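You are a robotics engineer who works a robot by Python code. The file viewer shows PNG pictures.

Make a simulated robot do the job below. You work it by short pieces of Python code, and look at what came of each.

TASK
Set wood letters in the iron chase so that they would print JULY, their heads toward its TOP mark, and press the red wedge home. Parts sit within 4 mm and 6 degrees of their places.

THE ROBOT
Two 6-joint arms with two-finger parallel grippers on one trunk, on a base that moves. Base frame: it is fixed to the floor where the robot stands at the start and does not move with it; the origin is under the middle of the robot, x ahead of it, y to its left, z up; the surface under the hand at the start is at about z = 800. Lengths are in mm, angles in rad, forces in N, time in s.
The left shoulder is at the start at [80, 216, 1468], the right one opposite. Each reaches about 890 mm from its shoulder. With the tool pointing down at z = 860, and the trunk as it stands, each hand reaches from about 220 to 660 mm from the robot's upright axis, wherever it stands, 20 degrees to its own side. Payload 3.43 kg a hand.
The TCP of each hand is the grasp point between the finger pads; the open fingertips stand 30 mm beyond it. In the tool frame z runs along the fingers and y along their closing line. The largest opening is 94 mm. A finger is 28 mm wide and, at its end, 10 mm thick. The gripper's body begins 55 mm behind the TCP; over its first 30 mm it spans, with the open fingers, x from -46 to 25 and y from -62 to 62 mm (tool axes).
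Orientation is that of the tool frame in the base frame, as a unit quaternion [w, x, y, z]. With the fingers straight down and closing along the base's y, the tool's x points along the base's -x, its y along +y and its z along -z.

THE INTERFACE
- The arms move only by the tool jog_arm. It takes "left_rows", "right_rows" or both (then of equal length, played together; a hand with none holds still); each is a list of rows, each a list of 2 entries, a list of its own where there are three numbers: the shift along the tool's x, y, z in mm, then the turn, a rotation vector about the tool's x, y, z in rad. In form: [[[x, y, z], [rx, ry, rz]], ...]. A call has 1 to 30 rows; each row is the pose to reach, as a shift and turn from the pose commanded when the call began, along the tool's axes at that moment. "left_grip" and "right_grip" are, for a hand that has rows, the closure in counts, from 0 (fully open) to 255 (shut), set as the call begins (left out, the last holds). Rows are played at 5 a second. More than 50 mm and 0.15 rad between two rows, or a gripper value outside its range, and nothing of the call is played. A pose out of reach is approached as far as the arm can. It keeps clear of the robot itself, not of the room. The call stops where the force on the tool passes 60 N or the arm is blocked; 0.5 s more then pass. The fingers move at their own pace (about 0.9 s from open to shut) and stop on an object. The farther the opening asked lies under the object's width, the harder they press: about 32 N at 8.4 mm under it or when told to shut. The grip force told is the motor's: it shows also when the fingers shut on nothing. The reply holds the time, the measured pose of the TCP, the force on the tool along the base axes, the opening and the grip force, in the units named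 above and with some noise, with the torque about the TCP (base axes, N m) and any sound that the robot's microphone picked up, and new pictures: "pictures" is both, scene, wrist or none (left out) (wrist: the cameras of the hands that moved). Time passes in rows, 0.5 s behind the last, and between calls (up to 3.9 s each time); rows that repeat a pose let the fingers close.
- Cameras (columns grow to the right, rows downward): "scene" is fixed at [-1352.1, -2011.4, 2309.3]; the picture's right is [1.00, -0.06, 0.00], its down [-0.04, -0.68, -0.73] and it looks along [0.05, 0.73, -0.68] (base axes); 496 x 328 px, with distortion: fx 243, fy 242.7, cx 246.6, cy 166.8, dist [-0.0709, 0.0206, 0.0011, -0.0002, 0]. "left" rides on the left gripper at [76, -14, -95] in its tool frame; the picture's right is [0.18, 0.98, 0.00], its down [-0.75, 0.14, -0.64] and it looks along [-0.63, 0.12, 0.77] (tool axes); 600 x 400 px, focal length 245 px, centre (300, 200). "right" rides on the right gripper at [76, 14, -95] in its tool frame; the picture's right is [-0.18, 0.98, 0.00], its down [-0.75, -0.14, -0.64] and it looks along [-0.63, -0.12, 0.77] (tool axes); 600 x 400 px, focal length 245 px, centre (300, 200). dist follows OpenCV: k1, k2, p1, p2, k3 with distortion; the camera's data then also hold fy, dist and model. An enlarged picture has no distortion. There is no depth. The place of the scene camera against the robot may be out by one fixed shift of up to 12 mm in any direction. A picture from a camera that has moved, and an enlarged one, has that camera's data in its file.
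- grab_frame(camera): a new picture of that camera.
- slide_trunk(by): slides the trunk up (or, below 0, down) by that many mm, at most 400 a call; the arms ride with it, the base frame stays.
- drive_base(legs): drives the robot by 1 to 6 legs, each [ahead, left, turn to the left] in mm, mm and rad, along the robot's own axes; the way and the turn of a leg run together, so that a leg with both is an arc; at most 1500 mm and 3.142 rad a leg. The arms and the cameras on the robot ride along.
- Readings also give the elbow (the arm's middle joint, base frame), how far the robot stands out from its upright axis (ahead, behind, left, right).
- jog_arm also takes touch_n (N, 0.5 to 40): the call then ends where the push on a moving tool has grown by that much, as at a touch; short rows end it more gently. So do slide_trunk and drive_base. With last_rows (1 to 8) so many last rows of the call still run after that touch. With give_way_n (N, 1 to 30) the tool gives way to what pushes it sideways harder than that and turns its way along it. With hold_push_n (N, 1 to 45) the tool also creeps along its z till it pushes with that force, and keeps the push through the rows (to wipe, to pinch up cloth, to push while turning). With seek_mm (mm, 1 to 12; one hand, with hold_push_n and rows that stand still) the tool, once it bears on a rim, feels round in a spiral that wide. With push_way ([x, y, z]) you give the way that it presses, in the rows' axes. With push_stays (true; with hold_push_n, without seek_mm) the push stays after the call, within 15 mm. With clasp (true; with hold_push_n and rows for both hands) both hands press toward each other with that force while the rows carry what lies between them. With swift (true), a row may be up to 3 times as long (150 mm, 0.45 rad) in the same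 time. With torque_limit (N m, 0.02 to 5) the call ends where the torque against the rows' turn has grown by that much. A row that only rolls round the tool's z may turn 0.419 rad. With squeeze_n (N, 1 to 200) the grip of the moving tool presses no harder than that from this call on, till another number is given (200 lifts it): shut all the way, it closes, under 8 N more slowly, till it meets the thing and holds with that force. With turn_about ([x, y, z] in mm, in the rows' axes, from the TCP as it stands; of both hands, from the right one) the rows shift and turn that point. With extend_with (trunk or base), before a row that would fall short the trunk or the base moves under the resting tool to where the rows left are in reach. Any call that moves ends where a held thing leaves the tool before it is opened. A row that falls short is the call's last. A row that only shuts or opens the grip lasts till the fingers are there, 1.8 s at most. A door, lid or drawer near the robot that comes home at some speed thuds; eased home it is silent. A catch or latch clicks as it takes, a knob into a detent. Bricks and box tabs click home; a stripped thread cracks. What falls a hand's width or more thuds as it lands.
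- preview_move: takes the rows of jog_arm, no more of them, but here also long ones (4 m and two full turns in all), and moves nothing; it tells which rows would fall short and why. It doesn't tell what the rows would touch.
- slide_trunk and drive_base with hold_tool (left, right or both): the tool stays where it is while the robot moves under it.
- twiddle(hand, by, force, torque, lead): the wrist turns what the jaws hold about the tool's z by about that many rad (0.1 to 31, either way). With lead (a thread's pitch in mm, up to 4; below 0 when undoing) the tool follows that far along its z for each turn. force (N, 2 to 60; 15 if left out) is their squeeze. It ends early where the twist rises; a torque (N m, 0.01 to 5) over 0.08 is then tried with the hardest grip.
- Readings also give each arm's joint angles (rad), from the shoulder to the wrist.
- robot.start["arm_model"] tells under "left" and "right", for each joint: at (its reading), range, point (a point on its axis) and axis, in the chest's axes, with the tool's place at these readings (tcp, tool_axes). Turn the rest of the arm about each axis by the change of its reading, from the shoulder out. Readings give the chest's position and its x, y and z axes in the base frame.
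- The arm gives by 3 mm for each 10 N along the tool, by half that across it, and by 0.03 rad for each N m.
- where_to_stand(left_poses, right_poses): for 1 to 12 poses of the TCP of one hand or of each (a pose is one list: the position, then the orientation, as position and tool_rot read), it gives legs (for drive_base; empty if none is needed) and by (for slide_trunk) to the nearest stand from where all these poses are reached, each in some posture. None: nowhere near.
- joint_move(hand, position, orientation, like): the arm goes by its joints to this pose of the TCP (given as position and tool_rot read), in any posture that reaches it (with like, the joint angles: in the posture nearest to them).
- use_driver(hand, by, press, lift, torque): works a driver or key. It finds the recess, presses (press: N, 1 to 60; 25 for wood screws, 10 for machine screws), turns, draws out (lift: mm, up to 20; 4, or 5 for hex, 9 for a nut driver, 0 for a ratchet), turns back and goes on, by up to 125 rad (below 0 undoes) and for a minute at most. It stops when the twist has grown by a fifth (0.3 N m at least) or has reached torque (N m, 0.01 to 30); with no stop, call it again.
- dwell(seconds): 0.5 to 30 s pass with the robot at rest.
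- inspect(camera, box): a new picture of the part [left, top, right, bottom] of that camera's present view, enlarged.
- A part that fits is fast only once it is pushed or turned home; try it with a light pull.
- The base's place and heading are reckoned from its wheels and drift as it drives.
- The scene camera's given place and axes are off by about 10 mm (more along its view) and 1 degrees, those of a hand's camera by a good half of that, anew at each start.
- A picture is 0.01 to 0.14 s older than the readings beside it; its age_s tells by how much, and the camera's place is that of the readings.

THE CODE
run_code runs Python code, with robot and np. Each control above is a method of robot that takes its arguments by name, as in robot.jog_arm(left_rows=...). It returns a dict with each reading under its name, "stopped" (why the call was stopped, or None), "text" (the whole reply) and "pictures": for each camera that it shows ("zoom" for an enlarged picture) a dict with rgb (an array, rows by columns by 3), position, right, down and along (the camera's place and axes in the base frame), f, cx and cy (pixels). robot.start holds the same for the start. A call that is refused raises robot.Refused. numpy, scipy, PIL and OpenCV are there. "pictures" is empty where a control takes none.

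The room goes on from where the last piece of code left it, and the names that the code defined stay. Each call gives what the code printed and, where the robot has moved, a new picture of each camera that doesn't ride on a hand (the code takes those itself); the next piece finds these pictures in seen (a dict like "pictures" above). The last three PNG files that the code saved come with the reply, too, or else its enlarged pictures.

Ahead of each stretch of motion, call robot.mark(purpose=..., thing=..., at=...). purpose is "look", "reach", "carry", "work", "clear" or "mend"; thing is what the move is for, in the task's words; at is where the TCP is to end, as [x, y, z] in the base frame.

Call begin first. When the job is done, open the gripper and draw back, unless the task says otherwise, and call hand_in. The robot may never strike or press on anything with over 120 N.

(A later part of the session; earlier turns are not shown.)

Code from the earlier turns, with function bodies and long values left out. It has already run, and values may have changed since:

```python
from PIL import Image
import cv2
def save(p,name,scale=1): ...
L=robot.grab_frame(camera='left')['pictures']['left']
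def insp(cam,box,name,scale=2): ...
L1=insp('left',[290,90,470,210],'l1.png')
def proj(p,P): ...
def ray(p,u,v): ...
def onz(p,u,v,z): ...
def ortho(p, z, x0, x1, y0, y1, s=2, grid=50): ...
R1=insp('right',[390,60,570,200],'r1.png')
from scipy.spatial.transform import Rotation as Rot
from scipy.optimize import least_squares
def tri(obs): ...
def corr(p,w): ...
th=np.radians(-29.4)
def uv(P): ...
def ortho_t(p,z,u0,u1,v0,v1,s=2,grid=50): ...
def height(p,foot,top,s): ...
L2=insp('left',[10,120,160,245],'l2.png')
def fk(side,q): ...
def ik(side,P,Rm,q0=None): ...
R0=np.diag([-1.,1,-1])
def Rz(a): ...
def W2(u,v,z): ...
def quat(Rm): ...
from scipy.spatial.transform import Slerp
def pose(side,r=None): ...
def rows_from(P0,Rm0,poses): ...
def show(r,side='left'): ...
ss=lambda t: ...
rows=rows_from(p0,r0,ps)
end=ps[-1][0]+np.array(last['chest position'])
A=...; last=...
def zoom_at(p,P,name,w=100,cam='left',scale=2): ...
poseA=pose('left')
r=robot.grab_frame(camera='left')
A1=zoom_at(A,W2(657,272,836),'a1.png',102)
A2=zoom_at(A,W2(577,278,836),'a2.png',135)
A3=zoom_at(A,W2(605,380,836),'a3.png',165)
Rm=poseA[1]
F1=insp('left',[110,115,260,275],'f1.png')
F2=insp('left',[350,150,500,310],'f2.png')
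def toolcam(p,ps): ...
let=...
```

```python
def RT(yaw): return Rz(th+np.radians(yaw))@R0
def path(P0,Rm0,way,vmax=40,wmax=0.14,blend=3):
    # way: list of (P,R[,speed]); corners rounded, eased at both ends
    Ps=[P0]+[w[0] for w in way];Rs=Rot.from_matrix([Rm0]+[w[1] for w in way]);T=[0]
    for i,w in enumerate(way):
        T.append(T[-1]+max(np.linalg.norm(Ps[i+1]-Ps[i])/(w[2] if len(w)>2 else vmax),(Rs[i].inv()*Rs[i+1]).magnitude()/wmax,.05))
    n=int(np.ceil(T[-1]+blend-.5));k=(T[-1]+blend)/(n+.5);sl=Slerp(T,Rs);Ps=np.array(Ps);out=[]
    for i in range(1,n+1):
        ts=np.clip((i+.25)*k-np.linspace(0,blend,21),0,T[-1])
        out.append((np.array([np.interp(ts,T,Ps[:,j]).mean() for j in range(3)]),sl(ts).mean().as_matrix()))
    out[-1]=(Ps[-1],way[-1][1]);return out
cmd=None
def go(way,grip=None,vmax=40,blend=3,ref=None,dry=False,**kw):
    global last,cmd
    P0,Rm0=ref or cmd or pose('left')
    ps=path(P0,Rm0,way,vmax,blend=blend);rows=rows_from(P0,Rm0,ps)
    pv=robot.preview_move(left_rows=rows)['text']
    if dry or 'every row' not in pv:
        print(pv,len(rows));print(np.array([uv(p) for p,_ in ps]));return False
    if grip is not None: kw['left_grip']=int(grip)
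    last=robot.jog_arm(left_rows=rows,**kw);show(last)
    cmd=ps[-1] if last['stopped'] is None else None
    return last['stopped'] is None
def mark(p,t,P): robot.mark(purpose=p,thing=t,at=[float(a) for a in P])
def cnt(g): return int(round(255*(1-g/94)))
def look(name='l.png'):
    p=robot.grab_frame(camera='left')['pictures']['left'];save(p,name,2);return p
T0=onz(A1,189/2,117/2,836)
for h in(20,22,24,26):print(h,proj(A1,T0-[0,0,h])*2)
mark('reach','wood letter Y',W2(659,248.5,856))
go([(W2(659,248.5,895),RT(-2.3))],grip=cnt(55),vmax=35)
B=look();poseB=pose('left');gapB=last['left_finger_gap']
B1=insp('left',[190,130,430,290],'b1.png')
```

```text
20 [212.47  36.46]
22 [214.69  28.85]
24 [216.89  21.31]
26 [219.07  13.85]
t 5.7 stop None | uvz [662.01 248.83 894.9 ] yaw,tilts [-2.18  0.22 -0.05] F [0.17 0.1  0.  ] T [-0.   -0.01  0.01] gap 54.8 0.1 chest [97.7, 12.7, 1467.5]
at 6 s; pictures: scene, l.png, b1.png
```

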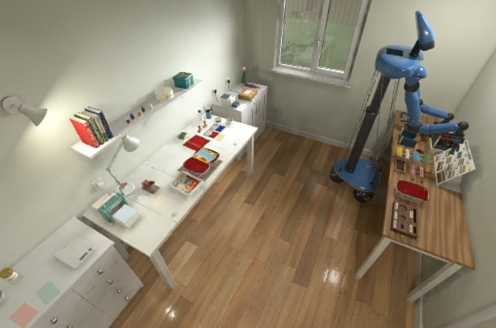

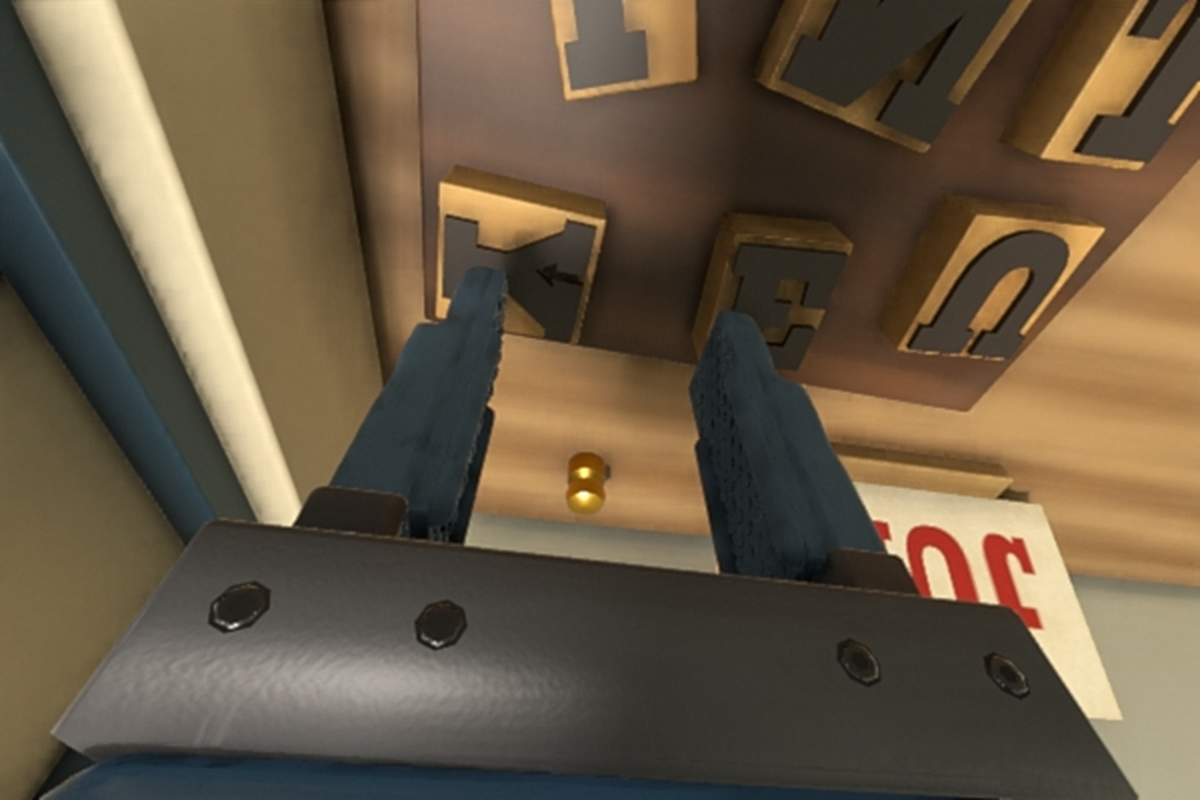

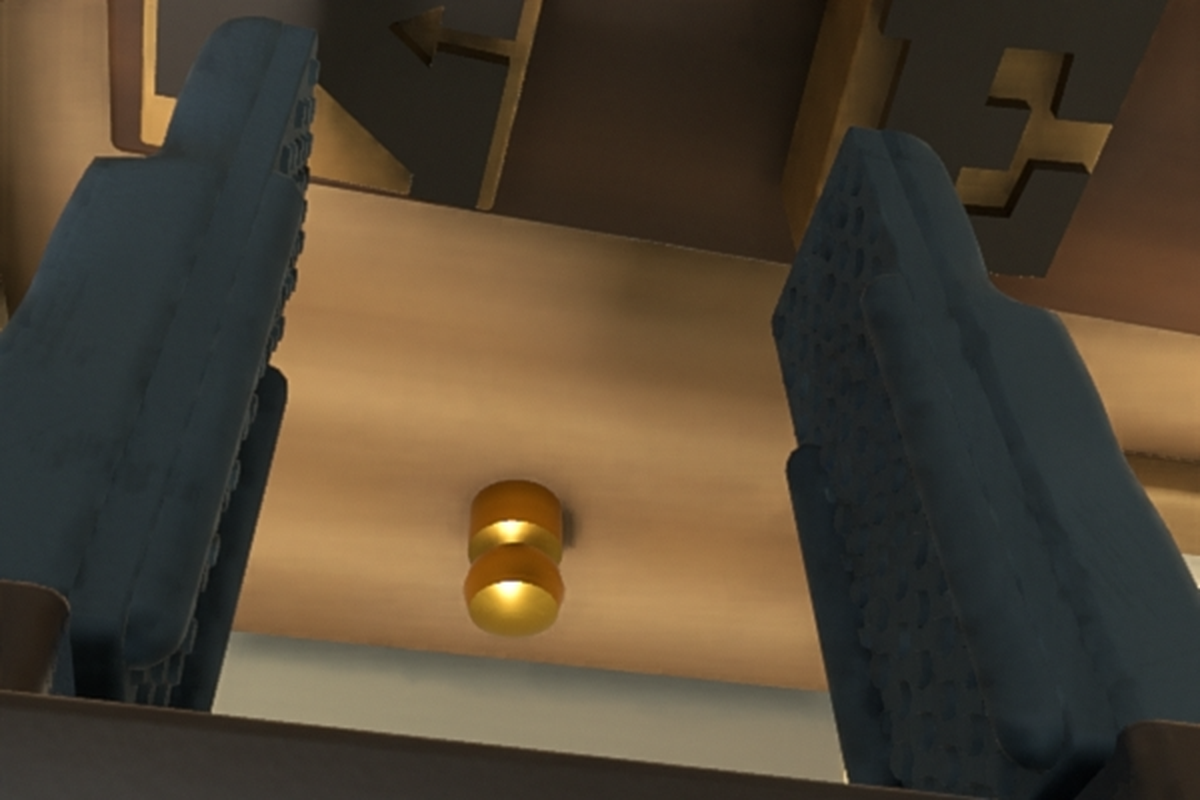

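```python
print(last['text'])
B=look()
B2=insp('left',[200,70,440,230],'b2.png')
B3=insp('left',[360,30,600,190],'b3.png')
Image.fromarray(ortho_t(B,836,560,720,150,450,4)).save('o.png')
print(B['position'],poseB[1].T@(B['position']-poseB[0]))
```

```text
clock: 5.7
left_position: [698.9, -108.2, 894.9]
left_tool_rot: [-0.002, 0.272, 0.962, 0.0]
left_wrist_force: [0.2, 0.0, 0.0]
left_wrist_torque: [-0.01, -0.01, 0.01]
left_finger_gap: 54.8
left_grasp_force: 0.1
left_joint angles: [-0.056, 0.447, 0.0, 1.065, 0.0, -1.515, 0.014]
left_elbow: [432.7, 59.1, 1155.1]
right_position: [407.0, -575.8, 1093.0]
right_tool_rot: [0.086, 0.376, 0.922, -0.037]
right_wrist_force: [-0.4, -0.3, -0.3]
right_wrist_torque: [0.0, -0.03, 0.02]
right_finger_gap: 93.7
right_grasp_force: 0.2
right_joint angles: [0.297, 0.403, 0.0, 1.758, 0.002, -1.972, -0.03]
right_elbow: [184.5, -342.1, 1147.4]
left joints allow a turn about the tool's z of: [2.967, -2.967]
trunk travel left (down, up): [-799.0, 41.0]
robot x, y, heading: [97.8, 12.6, -0.506]
stands out: [631.0, 404.0, 341.0, 425.0]
chest position: [97.7, 12.7, 1467.5]
chest axes: [[0.8734, -0.487, -0.0002], [0.487, 0.8734, 0.0001], [0.0002, -0.0002, 1.0]]
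[625.7 -78.8 989.2] [ 78.12 -13.38 -93.99]
at 6 s; pictures: b2.png, b3.png, o.png
```

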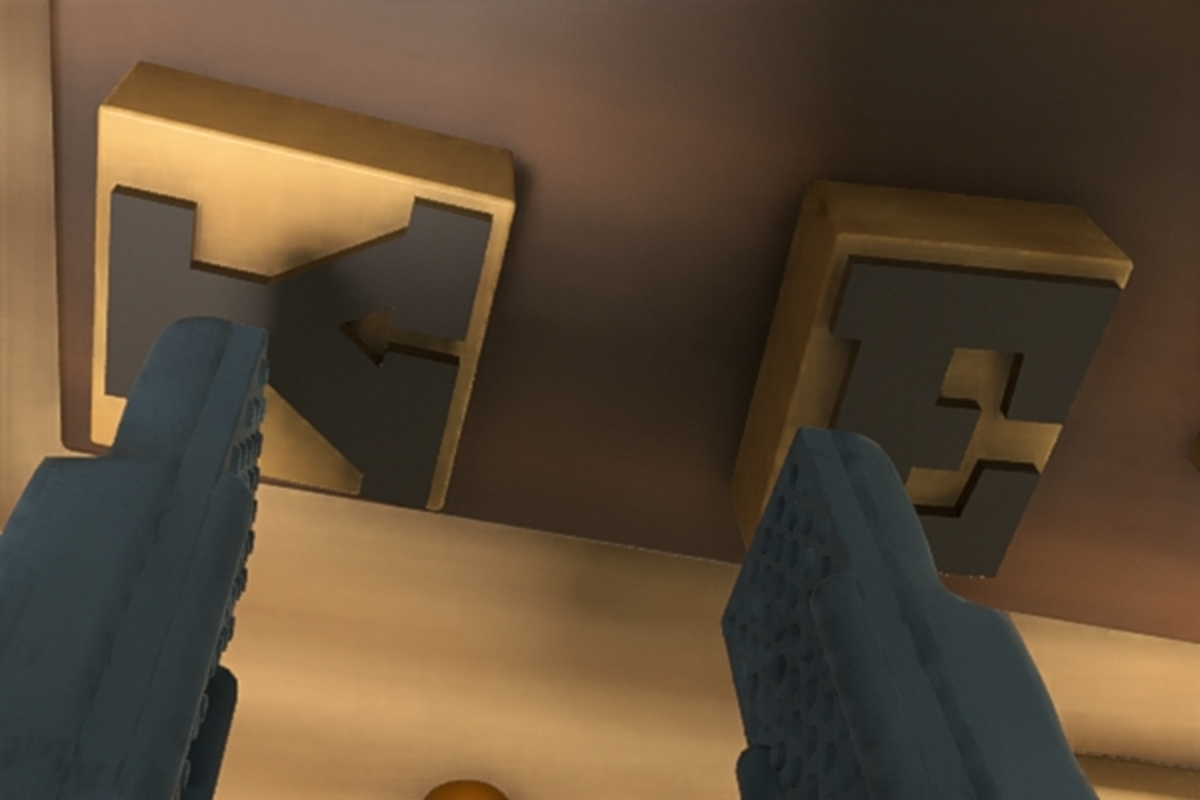

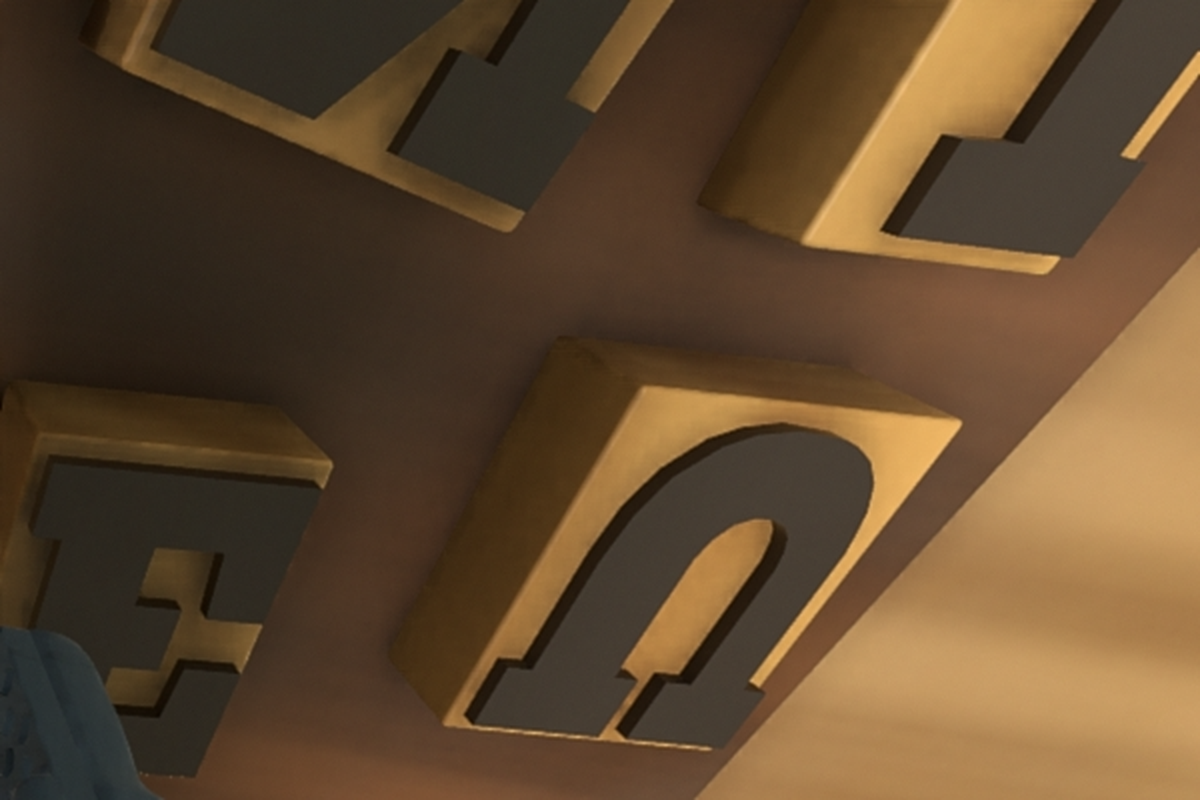

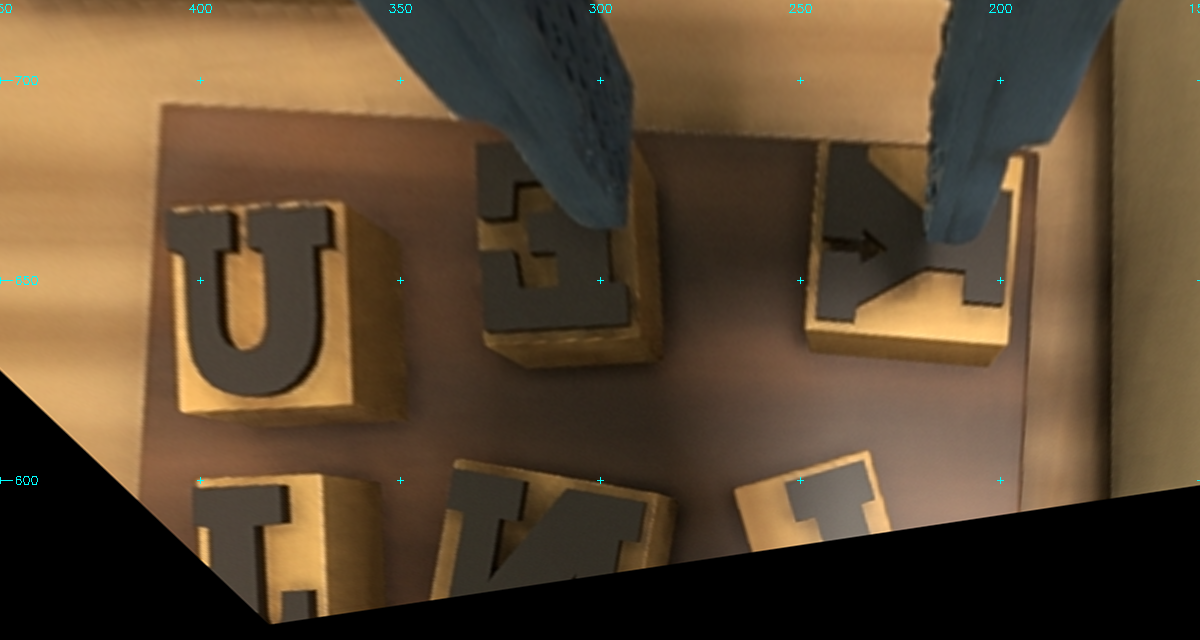

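```python
B4=insp('left',[260,0,380,80],'b4.png')
letB=dict(Y=(B2,[(99,103),(516,203),(442,513),(90,441)]),E=(B2,[(837,230),(1134,264)]),N=(B3,[(122,66),(511,235)]),J=(B3,[(1047,276),(801,244)]),U=(B3,[(641,384),(964,421),(714,752),(443,723)]))
for n,(p,c) in letB.items():
    X=np.array([uv(onz(p,a/2,b/2,836)) for a,b in c]);print(n,X[:,:2].round(1).tolist(),np.linalg.norm(X-np.roll(X,-1,0),axis=1))
# nominal mount
ax=lambda p:np.array([p['right'],p['down'],p['along']]).T
def orth(M): u_,_,v_=np.linalg.svd(M);return u_@v_
RC=orth(R0.T@ax(L));PC=np.array([76,-14.3,-93.6])
def tool_of(p):
    Rm=orth(ax(p))@RC.T;return p['position']-Rm@PC,Rm
for p in(L,A,F1,B,B1,B2,B4):
    P,Rm=tool_of(p);print(uv(P),Rot.from_matrix(Rz(-th)@Rm@R0.T).as_euler('zyx',degrees=True),p['age_s'])
for p,c in((F1,(743,69)),(F1,(752,295)),(F2,(443,58)),(F2,(349,245)),(B2,(266,329)),(B2,(801,426)),(B2,(722,618))):
    print(onz(toolcam(p,tool_of(p)),c[0]/2,c[1]/2,30))
```

```text
Y [[633.5, 198.1], [637.9, 248.8], [685.0, 245.1], [680.3, 194.2]] [50.9  47.23 51.19 46.9 ]
E [[635.3, 289.5], [633.9, 328.8]] [39.32 39.32]
N [[596.3, 285.9], [605.4, 336.0]] [51.01 51.01]
J [[600.2, 400.7], [601.4, 369.7]] [31.02 31.02]
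U [[618.7, 361.5], [616.9, 404.7], [667.9, 407.8], [669.1, 364.0]] [43.26 51.1  43.77 50.44]
[ 335.98  420.83 1018.6 ] [29.4  0.  -0. ] 0.127
[ 576.18  262.16 1018.88] [ 0.24  0.   -0.07] 0.12
[ 576.18  262.16 1018.88] [ 0.24  0.   -0.07] 0.12
[659.96 250.02 895.34] [-2.11  0.2   0.01] 0.106
[659.96 250.02 895.34] [-2.11  0.2   0.01] 0.106
[659.96 250.02 895.34] [-2.11  0.2   0.01] 0.106
[659.96 250.02 895.34] [-2.11  0.2   0.01] 0.106
[ 14.01 -49.09  30.  ]
[-15.13 -49.11  30.  ]
[12.8 53.  30. ]
[-15.99  52.91  30.  ]
[ 13.89 -28.25  30.  ]
[13.23 32.47 30.  ]
[-15.31  31.98  30.  ]
at 6 s; pictures: b4.png
```

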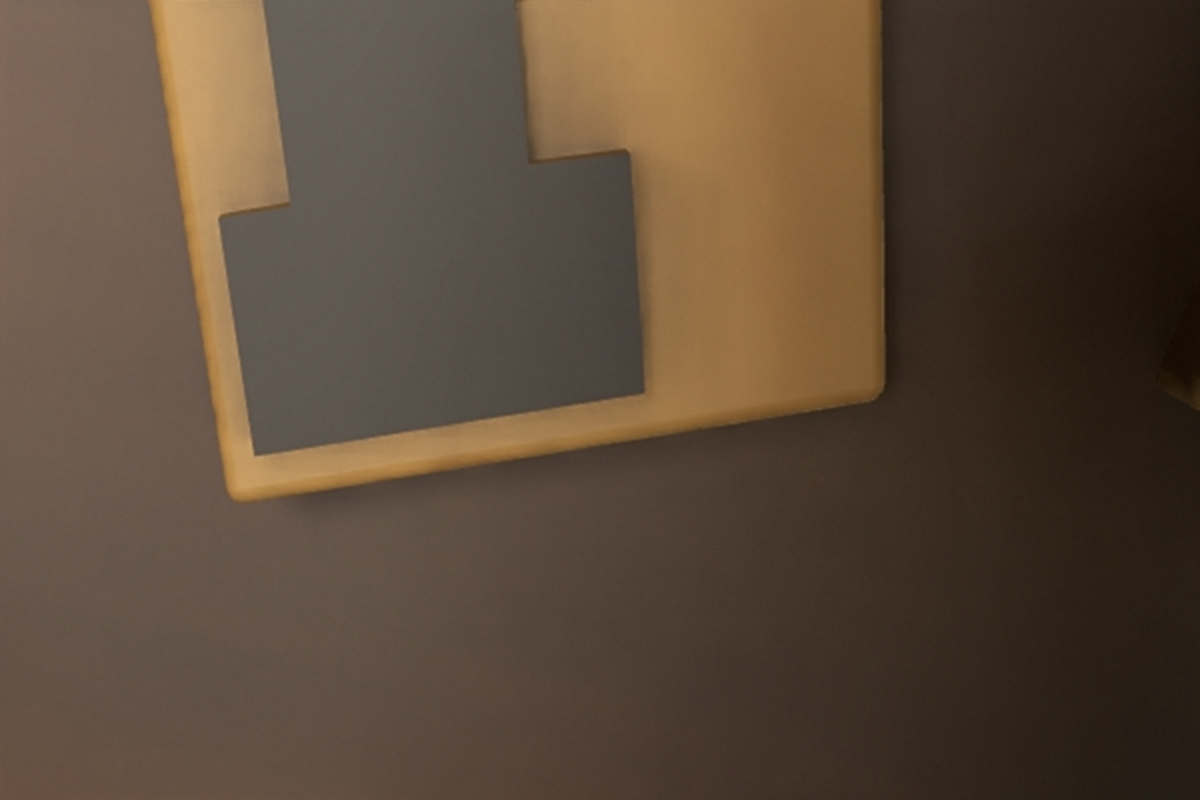

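```python
letB['L']=(B4,[None,None,(886,400),(229,504)])
obs=[]  # (picture, letter, corner, bottom?, u, v)
def add(p,n,cs,bot=0):
    for i,c in enumerate(cs):
        if c is not None: obs.append((p,n,i,bot,c[0]/2,c[1]/2))
for n,(p,c) in let.items(): add(p,n+('0' if n=='Y' else ''),c if n!='U' else [c[0],c[1],None,c[2]])
add(B2,'Y',letB['Y'][1]);add(B2,'E',letB['E'][1]);add(B3,'N',[None,None,(511,235),(122,66)]);add(B3,'J',[None,None,(1047,276),(801,244)]);add(B3,'U',letB['U'][1]);add(B4,'L',letB['L'][1])
add(B2,'Y',[(140,60),(513,150)],1);add(B2,'E',[(817,178),(1075,206)],1);add(B3,'U',[(563,335),(845,365),None,(386,655)],1);add(B3,'J',[None,None,None,(697,203)],1)
add(A1,'Y0',[(217,38),(677,139)],1);add(A1,'E',[(783,168),(1127,213)],1);add(A2,'L',[(128,99),(415,66)],1);add(A2,'N',[(772,120),(1134,279),None,(605,517)],1);add(A3,'J',[(623,5),(812,34),None,(510,322)],1)
fing=[(F1,(743,69),1,-1,94.4),(F1,(752,295),-1,-1,94.4),(F2,(443,58),1,1,94.4),(F2,(349,245),-1,1,94.4),(B2,(266,329),1,-1,54.8),(B2,(801,426),1,1,54.8),(B2,(722,618),-1,1,54.8)]
def cal(p,x=None):
    x=CAL if x is None else x
    P,Rm=tool_of(p);q=dict(p);M=Rm@Rot.from_rotvec(x[3:6]).as_matrix()@RC
    q['position']=P+Rm@(PC+x[:3]);q['right'],q['down'],q['along']=M.T;return q
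names=['Y0','Y','E','L','N','J','U']
init=dict(Y0=(657,249,-2,47,50),Y=(659,221,-5,47,50),E=(660,308,3,50,39),L=(578,240,17,50,35),N=(576,312,-10,50,50),J=(576,381,3,50,31),U=(643,381,3,50,43))
SG=np.array([(-1,-1),(-1,1),(1,1),(1,-1)])
def corner(l,i,z): 
    c=Rz(np.radians(l[2]))[:2,:2]@(SG[i]*l[3:5]/2)+l[:2];return W2(c[0],c[1],z)
def res(x,sa=1.0):
    r=[];cs={}
    for p,n,i,bot,u,v in obs:
        if id(p) not in cs:
            q=cal(p,x)
            if p['position'][2]>1100: q['position']=q['position']+W2(*x[10:13])
            cs[id(p)]=q
        q=cs[id(p)];k=13+5*names.index(n);X=corner(x[k:k+5],i,x[6]-bot*x[7])
        r+=list((proj(q,X)-(u,v))/(1.5 if bot else 1))
    for p,c,sx,sy,g in fing:
        P,Rm=tool_of(p);r+=list((proj(cal(p,x),P+Rm@[sx*x[8],sy*(g/2+x[9]),30])-np.array(c)/2)/1.0)
    return np.r_[r,x[:3]/5,x[3:6]/.01,(x[8]-14)/.5,x[10:13]/sa]
x0=np.r_[np.zeros(6),833,20,14,1.5,0,0,0,np.concatenate([init[n] for n in names])]
for sa in(.3,1.0):
    s=least_squares(res,x0,args=(sa,));x=s.x;print(sa,'rms',np.sqrt(np.mean(s.fun**2)),x[:3],np.degrees(x[3:6]),x[6:13])
    for i,n in enumerate(names):print(n,x[13+5*i:18+5*i])
CAL=x[:6].copy();LET={n:x[13+5*i:18+5*i] for i,n in enumerate(names)};ZT=x[6]
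```

```text
0.3 rms 0.756863237159748 [-2.5  -3.02  4.95] [-0.31  0.06 -0.82] [833.19  19.58  13.86   1.79   0.04   0.65  -0.03]
Y0 [658.   250.21  -1.6   46.44  50.32]
Y [660.51 220.6   -4.12  46.3   50.12]
E [660.42 308.66   3.65  50.38  38.46]
L [580.33 240.08  17.29  50.49  34.6 ]
N [576.87 312.02  -9.3   50.48  50.32]
J [575.58 380.29   3.45  50.4   30.57]
U [642.76 381.66   3.39  50.13  42.63]
1.0 rms 0.6792076347069077 [-2.44 -1.52  4.68] [ 0.17  0.11 -0.49] [831.85  19.82  13.87   1.76   0.04   2.39  -0.2 ]
Y0 [658.5  250.27  -1.78  46.63  50.55]
Y [661.07 220.2   -4.32  46.79  50.7 ]
E [661.   308.89   3.42  50.46  38.55]
L [580.37 240.46  17.    50.55  34.9 ]
N [577.21 312.72  -9.57  50.61  50.4 ]
J [576.21 380.95   3.15  50.52  30.49]
U [643.56 381.91   3.1   50.27  42.49]
at 6 s; pictures: none, as the robot has not moved
```

```python
def here():
    return tool_of(robot.grab_frame(camera='left')['pictures']['left'])
def pr(ps): print('tool',uv(ps[0]),Rot.from_matrix(Rz(-th)@ps[1]@R0.T).as_euler('zyx',degrees=True))
def grip(c,**kw):
    global last
    last=robot.jog_arm(left_rows=[[[0,0,0],[0,0,0]]],left_grip=int(c),**kw);show(last)
q=cal(L1)
for t,b in(((492,165),(484,147)),((145,500),(143,475))):
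    T=onz(q,t[0]/2,t[1]/2,814);print([ (h,(proj(q,T-[0,0,h])*2).round(0).tolist()) for h in(9,10,11,12)],b)
G=W2(660.8,220.4,853.5);mark('reach','wood letter Y',G)
ok=go([(W2(660.8,220.4,886),RT(-4.3),20),(G,RT(-4.3),14)],grip=cnt(63),ref=here(),blend=2)
C=look();pr(tool_of(C))
```

```text
[(9, [482.0, 147.0]), (10, [481.0, 145.0]), (11, [480.0, 143.0]), (12, [479.0, 141.0])] (484, 147)
[(9, [144.0, 478.0]), (10, [143.0, 475.0]), (11, [143.0, 473.0]), (12, [143.0, 470.0])] (143, 475)
t 7.3 stop None | uvz [660.36 219.78 852.7 ] yaw,tilts [-4.43 -0.22  0.05] F [-0.26 -0.15 -0.4 ] T [-0.03 -0.01  0.01] gap 62.6 0.1 chest [97.8, 12.7, 1467.5] 
tool [661.12 218.07 853.38] [-4.44 -0.14 -0.08]
at 7 s; pictures: scene, l.png
```

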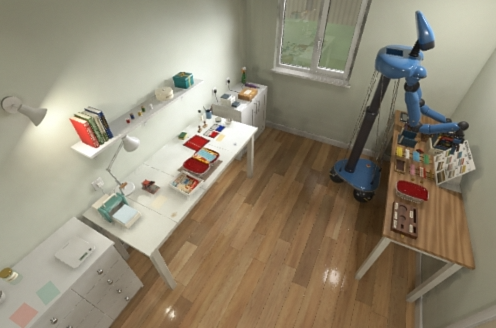

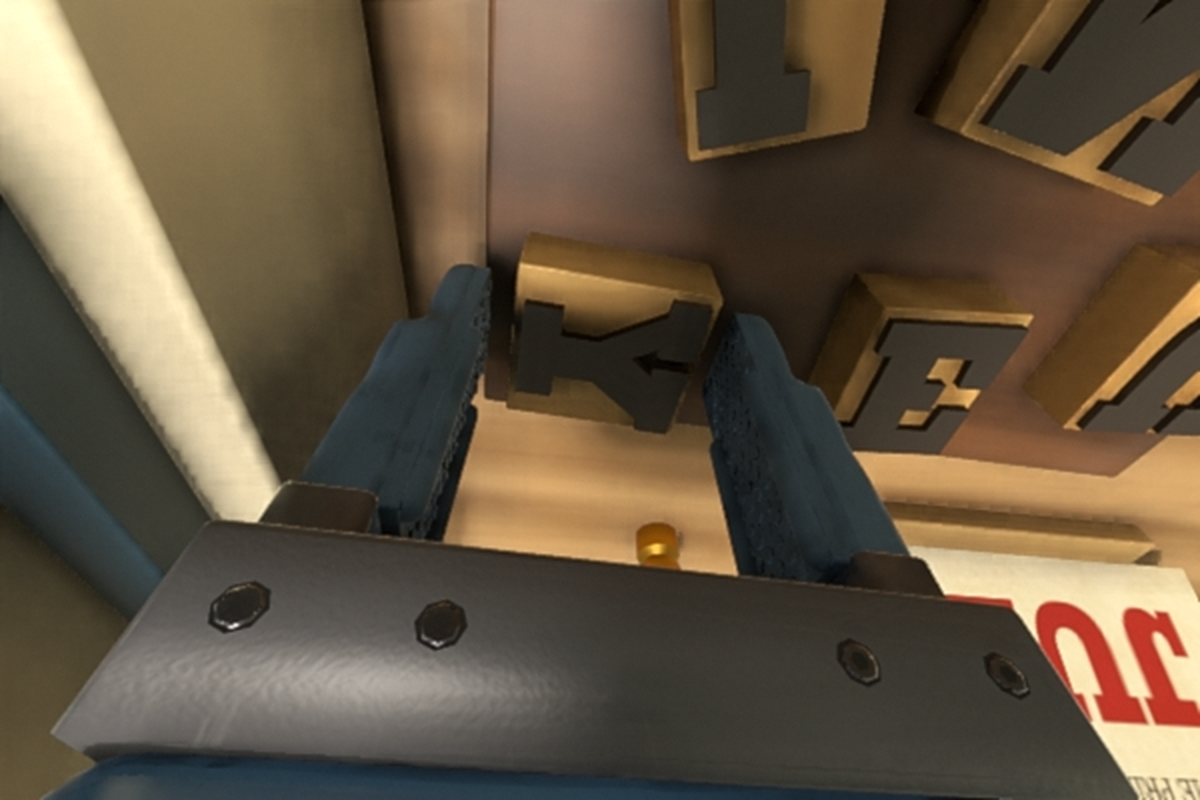

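```python
C1=insp('left',[220,100,400,220],'c1.png')
grip(255)
print(last['text'])
C2=insp('left',[220,100,400,220],'c2.png')
q=cal(L1);print([uv(onz(q,a/2,b/2,814)) for a,b in((472,305),(273,484),(1081,749),(492,165))])
if 45<last['left_finger_gap']<52:
    mark('carry','wood letter Y',W2(360,672,846))
    way=[(W2(660,222,897),RT(-4.3),22),(W2(575,520,910),RT(-55)),(W2(400,640,900),RT(-87)),(W2(360,667,882),RT(-90),25)]
    go(way,vmax=46,ref=here())
    D=look();pr(tool_of(D))
```

```text
t 8.4 stop None | uvz [660.55 219.43 852.3 ] yaw,tilts [-4.43 -0.22  0.05] F [-0.95  0.27  1.  ] T [-0.01 -0.02  0.  ] gap 49.7 31.4 chest [97.9, 12.7, 1467.5] 
clock: 8.4
left_position: [683.2, -133.1, 852.3]
left_tool_rot: [0.002, 0.291, 0.957, 0.0]
left_wrist_force: [-0.7, 0.7, 1.0]
left_mean force: [-0.2, 0.32, -0.06]
left_wrist_torque: [-0.02, -0.01, 0.0]
left_finger_gap: 49.7
left_grasp_force: 31.4
left_joint angles: [-0.115, 0.496, 0.0, 0.845, 0.0, -1.337, 0.035]
left_elbow: [438.7, 42.6, 1167.7]
right_position: [407.2, -575.8, 1093.1]
right_tool_rot: [0.086, 0.376, 0.922, -0.037]
right_wrist_force: [-0.3, 0.3, 0.5]
right_mean force: [-0.07, 0.14, 0.11]
right_wrist_torque: [0.01, -0.04, -0.03]
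right_finger_gap: 93.7
right_grasp_force: 0.0
right_joint angles: [0.297, 0.403, 0.0, 1.758, 0.002, -1.972, -0.03]
right_elbow: [184.5, -342.1, 1147.4]
left joints allow a turn about the tool's z of: [2.967, -2.967]
trunk travel left (down, up): [-799.0, 41.0]
robot x, y, heading: [97.8, 12.6, -0.506]
stands out: [630.0, 404.0, 341.0, 425.0]
chest position: [97.9, 12.7, 1467.5]
chest axes: [[0.8734, -0.487, -0.0003], [0.487, 0.8734, 0.0001], [0.0003, -0.0002, 1.0]]
[array([334.33, 519.12, 814.  ]), array([387.2 , 518.36, 814.  ]), array([314.52, 713.86, 814.  ]), array([314.17, 501.  , 814.  ])]
t 12.4 stop None | uvz [361.31 671.67 881.9 ] yaw,tilts [-89.93  -0.06   0.1 ] F [-0.03  0.67 -0.7 ] T [-0.02 -0.    0.01] gap 49.7 31.8 chest [97.8, 12.9, 1467.5] 
tool [361.71 673.33 882.75] [-90.02   0.01   0.19]
at 12 s; pictures: scene, c1.png, c2.png, l.png
```

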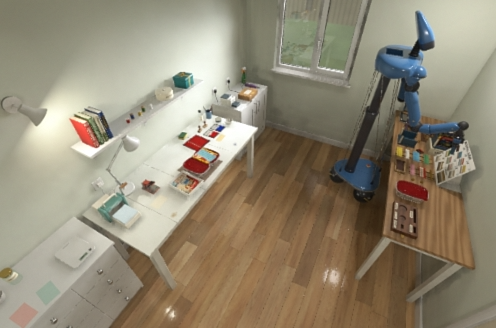

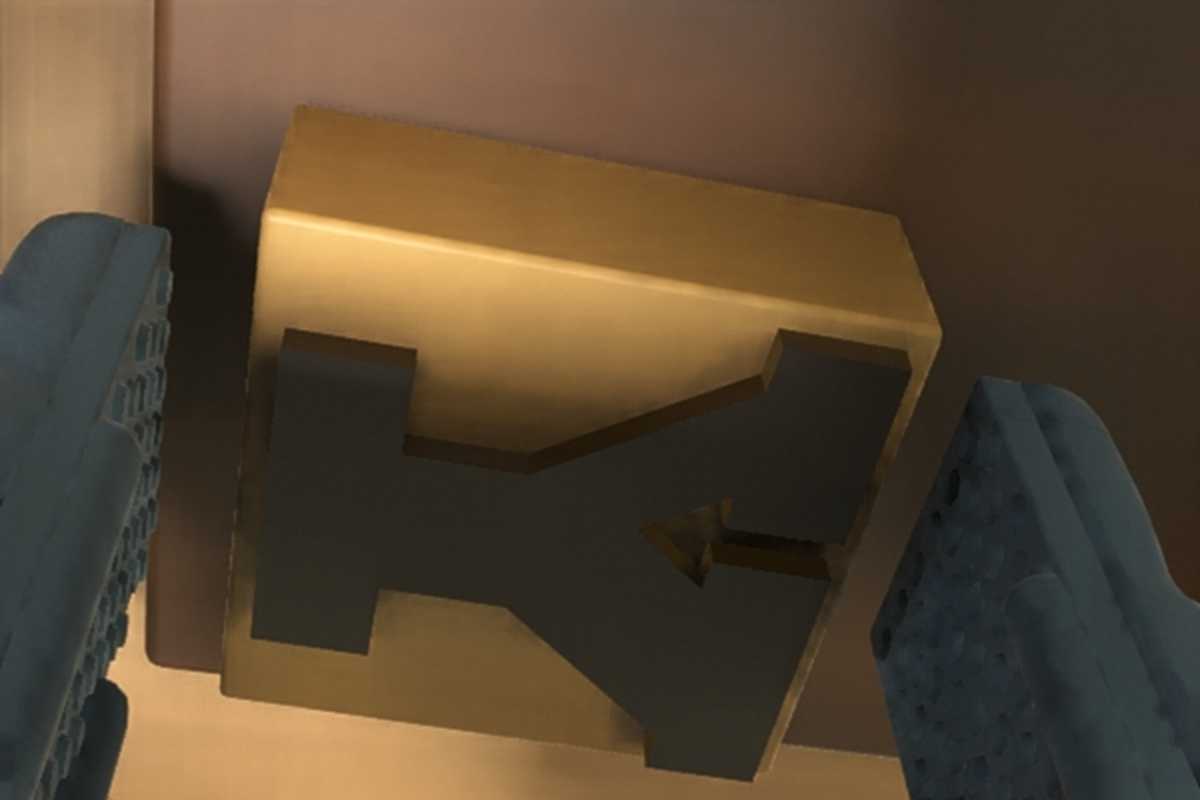

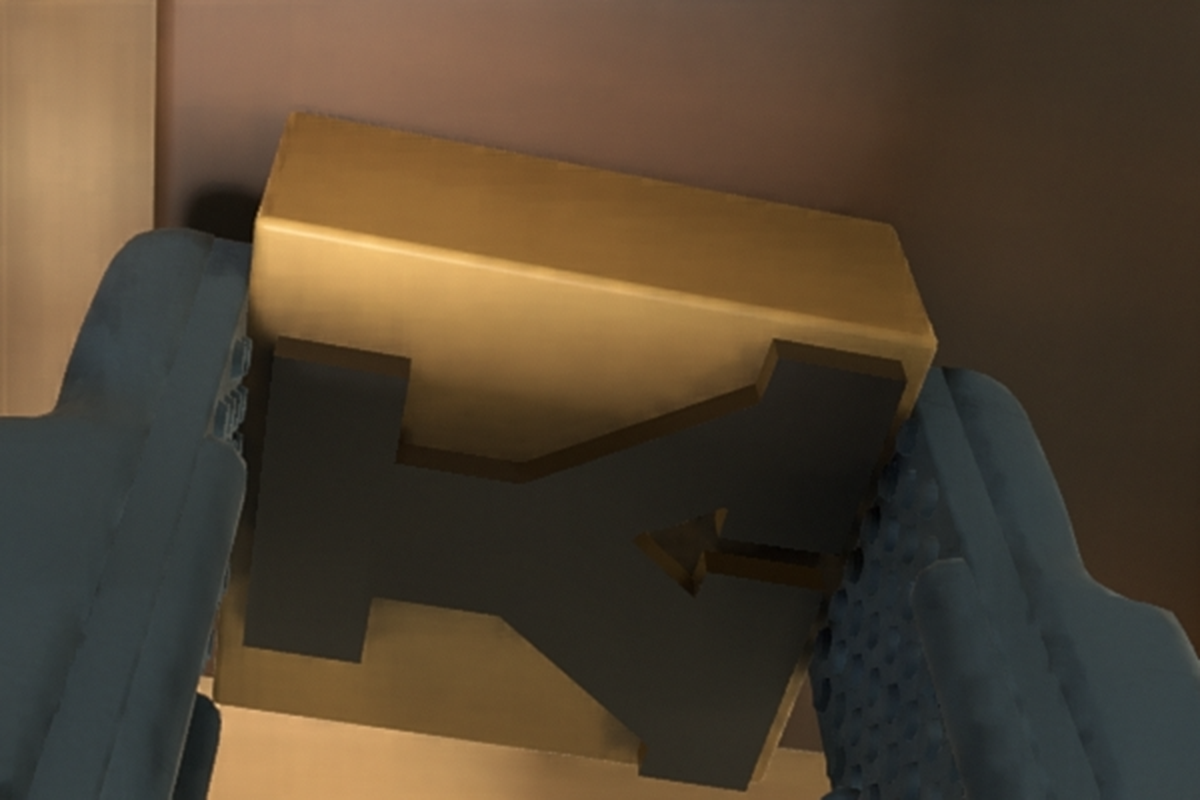

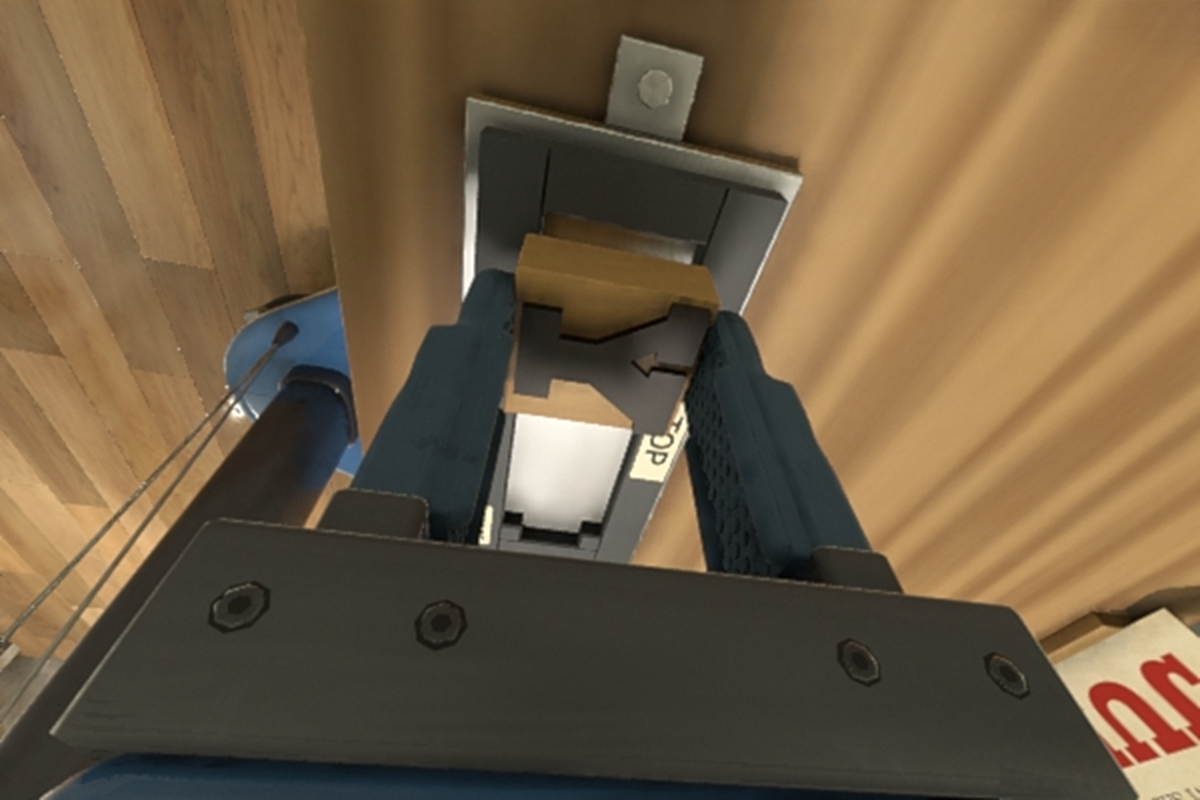

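```python
D1=insp('left',[225,45,405,165],'d1.png')
D2=insp('left',[230,195,350,275+8],'d2.png')
D3=insp('left',[220,100,400,220],'d3.png')
```

```text
at 12 s; pictures: d1.png, d2.png, d3.png
```

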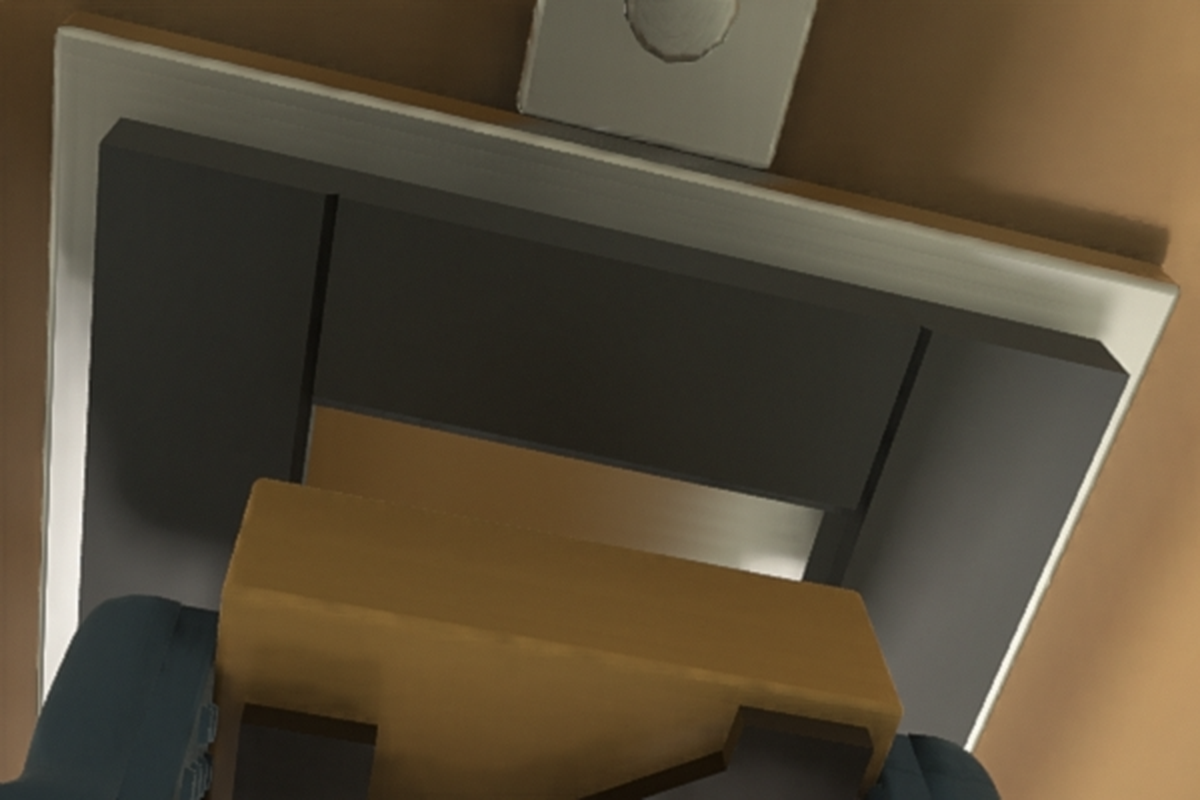

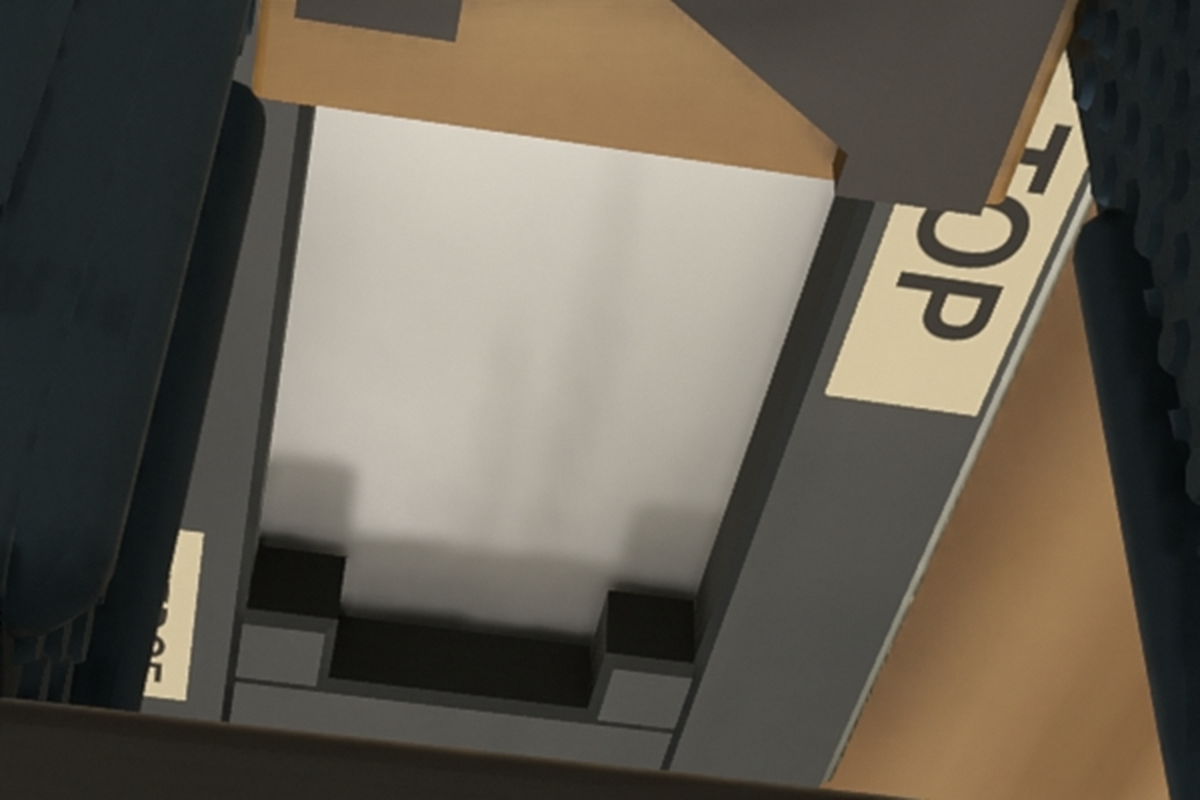

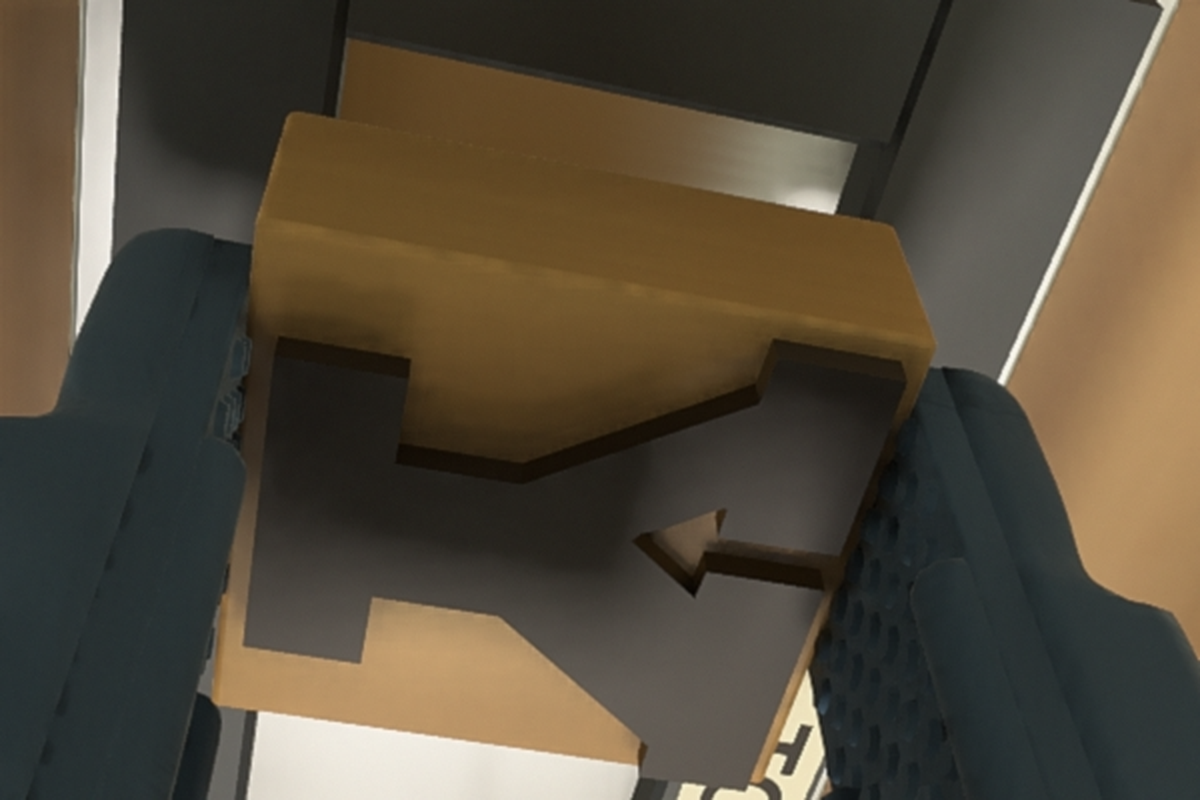

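```python
l1,d1,d2,d3=map(cal,(L1,D1,D2,D3))
for a,p,b in(((465,655),d2,(825,394)),((409,697),d2,(975,415)),((585,370),d2,(204,533)),((475,267),d2,(186,701)),((1081,749),d1,(100,145))):
    X,e=tri([(l1,a[0]/2,a[1]/2),(p,b[0]/2,b[1]/2)]);print(uv(X),e,uv(onz(l1,a[0]/2,a[1]/2,816)),uv(onz(p,b[0]/2,b[1]/2,816)))
def P2(p,c,z): return uv(onz(cal(p),c[0]/2,c[1]/2,z))
for zt in(814,816,818):
    print('zt',zt,'outer',P2(D1,(100,145),zt),P2(D1,(1129,375),zt),'outer foot',P2(D1,(121,117),zt-10),P2(D1,(1099,340),zt-10))
    print(' chamfer tops',P2(D1,(326,194),zt),P2(D1,(290,480),zt),P2(D1,(932,329),zt),P2(D1,(843,585),zt),P2(D2,(299,106),zt),P2(D2,(222,718),zt),P2(D2,(874,202),zt),P2(D2,(670,768),zt))
    print(' floor',P2(D1,(314,407),zt-10),P2(D1,(823,511),zt-10),P2(D1,(802,578),zt-10),P2(D2,(316,108),zt-10),P2(D2,(260,538),zt-10),P2(D2,(834,198),zt-10),P2(D2,(696,592),zt-10))
    print(' end edge',P2(D1,(314,405),zt-1),P2(D1,(823,510),zt-1))
    print(' blocks',P2(D2,(248,610),zt-1.5),P2(D2,(339,617),zt-1.5),P2(D2,(607,654),zt-1.5),P2(D2,(693,662),zt-1.5),'end wall',P2(D2,(330,679),zt-1.5),P2(D2,(587,707),zt-1.5),'foot',P2(D2,(342,615),zt-10),P2(D2,(590,641),zt-10))
def held(p,top,bot,w):
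    q=toolcam(cal(p),tool_of(p));S=[(1,-1),(1,1),(-1,1),(-1,-1)]
    def f(x):
        r=[]
        for cs,dz in((top,0),(bot,19.7)):
            for s,c in zip(S,cs):
                if c: r+=list(proj(q,x[:3]+Rot.from_rotvec(x[3:6]).apply([s[0]*x[6]/2,s[1]*25.1,dz]))-np.array(c)/2)
        return np.r_[r,x[3:6]/.01,(x[6]-w)/.3]
    s=least_squares(f,[0,0,21,0,0,0,w]);print('held',s.x[:3],np.degrees(s.x[3:6]),s.x[6],'rms',np.sqrt(np.mean(s.fun**2)));return s.x
hY=held(D3,[(255,214),(939,345),(762,785),(212,705)],[(290,109),(893,225)],46.4)
Image.fromarray(ortho_t(cal(D),816,290,430,490,750,5)).save('o.png')
```

```text
[390.71 579.67 818.63] [1.8, 1.8] [389.79 581.21 816.  ] [393.38 576.08 816.  ]
[406.76 579.41 818.49] [1.7, 1.7] [405.98 580.74 816.  ] [409.62 575.94 816.  ]
[329.74 543.82 818.37] [1.6, 1.6] [328.51 545.37 816.  ] [331.1  540.29 816.  ]
[329.61 511.46 818.27] [1.4, 1.4] [328.59 512.68 816.  ] [330.76 507.59 816.  ]
[316.16 710.28 816.45] [2.0, 2.0] [314.28 711.52 816.  ] [318.09 709.82 816.  ]
zt 814 outer [317.73 709.34 814.  ] [413.41 708.42 814.  ] outer foot [317.73 709.66 804.  ] [413.33 708.57 804.  ]
 chamfer tops [337.4  709.27 814.  ] [337.15 683.21 814.  ] [393.77 708.77 814.  ] [393.81 683.27 814.  ] [336.13 603.68 814.  ] [335.08 501.76 814.  ] [392.25 602.07 814.  ] [391.03 501.77 814.  ]
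 floor [338.14 687.14 804.  ] [392.11 686.74 804.  ] [392.23 679.17 804.  ] [337.2  594.69 804.  ] [336.59 524.76 804.  ] [390.97 592.67 804.  ] [389.85 524.57 804.  ]
 end edge [338.54 690.51 813.  ] [389.6  690.05 813.  ]
 blocks [336.64 522.19 812.5 ] [347.27 522.91 812.5 ] [379.51 521.84 812.5 ] [389.94 522.26 812.5 ] end wall [347.36 510.26 812.5 ] [378.94 510.56 812.5 ] foot [347.66 511.46 804.  ] [378.74 512.14 804.  ]
zt 816 outer [318.09 709.82 816.  ] [412.56 708.9  816.  ] outer foot [318.07 710.1  806.  ] [412.53 709.02 806.  ]
 chamfer tops [337.51 709.75 816.  ] [337.27 684.01 816.  ] [393.17 709.25 816.  ] [393.21 684.07 816.  ] [336.25 605.49 816.  ] [335.22 504.87 816.  ] [391.66 603.9  816.  ] [390.46 504.87 816.  ]
 floor [338.24 687.85 806.  ] [391.56 687.45 806.  ] [391.68 679.97 806.  ] [337.3 596.5 806. ] [336.7 527.4 806. ] [390.44 594.5  806.  ] [389.33 527.22 806.  ]
 end edge [338.63 691.22 815.  ] [389.05 690.76 815.  ]
 blocks [336.76 525.   814.5 ] [347.25 525.72 814.5 ] [379.09 524.66 814.5 ] [389.39 525.07 814.5 ] end wall [347.34 513.23 814.5 ] [378.53 513.52 814.5 ] foot [347.64 514.26 806.  ] [378.35 514.93 806.  ]
zt 818 outer [318.44 710.29 818.  ] [411.7  709.38 818.  ] outer foot [318.4  710.54 808.  ] [411.72 709.47 808.  ]
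 chamfer tops [337.62 710.22 818.  ] [337.38 684.81 818.  ] [392.56 709.73 818.  ] [392.6  684.87 818.  ] [336.37 607.3  818.  ] [335.36 507.97 818.  ] [391.07 605.73 818.  ] [389.88 507.97 818.  ]
 floor [338.33 688.55 808.  ] [391.01 688.16 808.  ] [391.13 680.77 808.  ] [337.41 598.31 808.  ] [336.81 530.04 808.  ] [389.9  596.33 808.  ] [388.81 529.86 808.  ]
 end edge [338.72 691.92 817.  ] [388.5  691.47 817.  ]
 blocks [336.87 527.82 816.5 ] [347.23 528.52 816.5 ] [378.66 527.48 816.5 ] [388.84 527.89 816.5 ] end wall [347.32 516.19 816.5 ] [378.11 516.48 816.5 ] foot [347.62 517.07 808.  ] [377.96 517.73 808.  ]
held [-1.64 -0.51 19.11] [-0.16  0.15  0.03] 46.348077223834956 rms 0.5946410690385684
at 12 s; pictures: o.png
```

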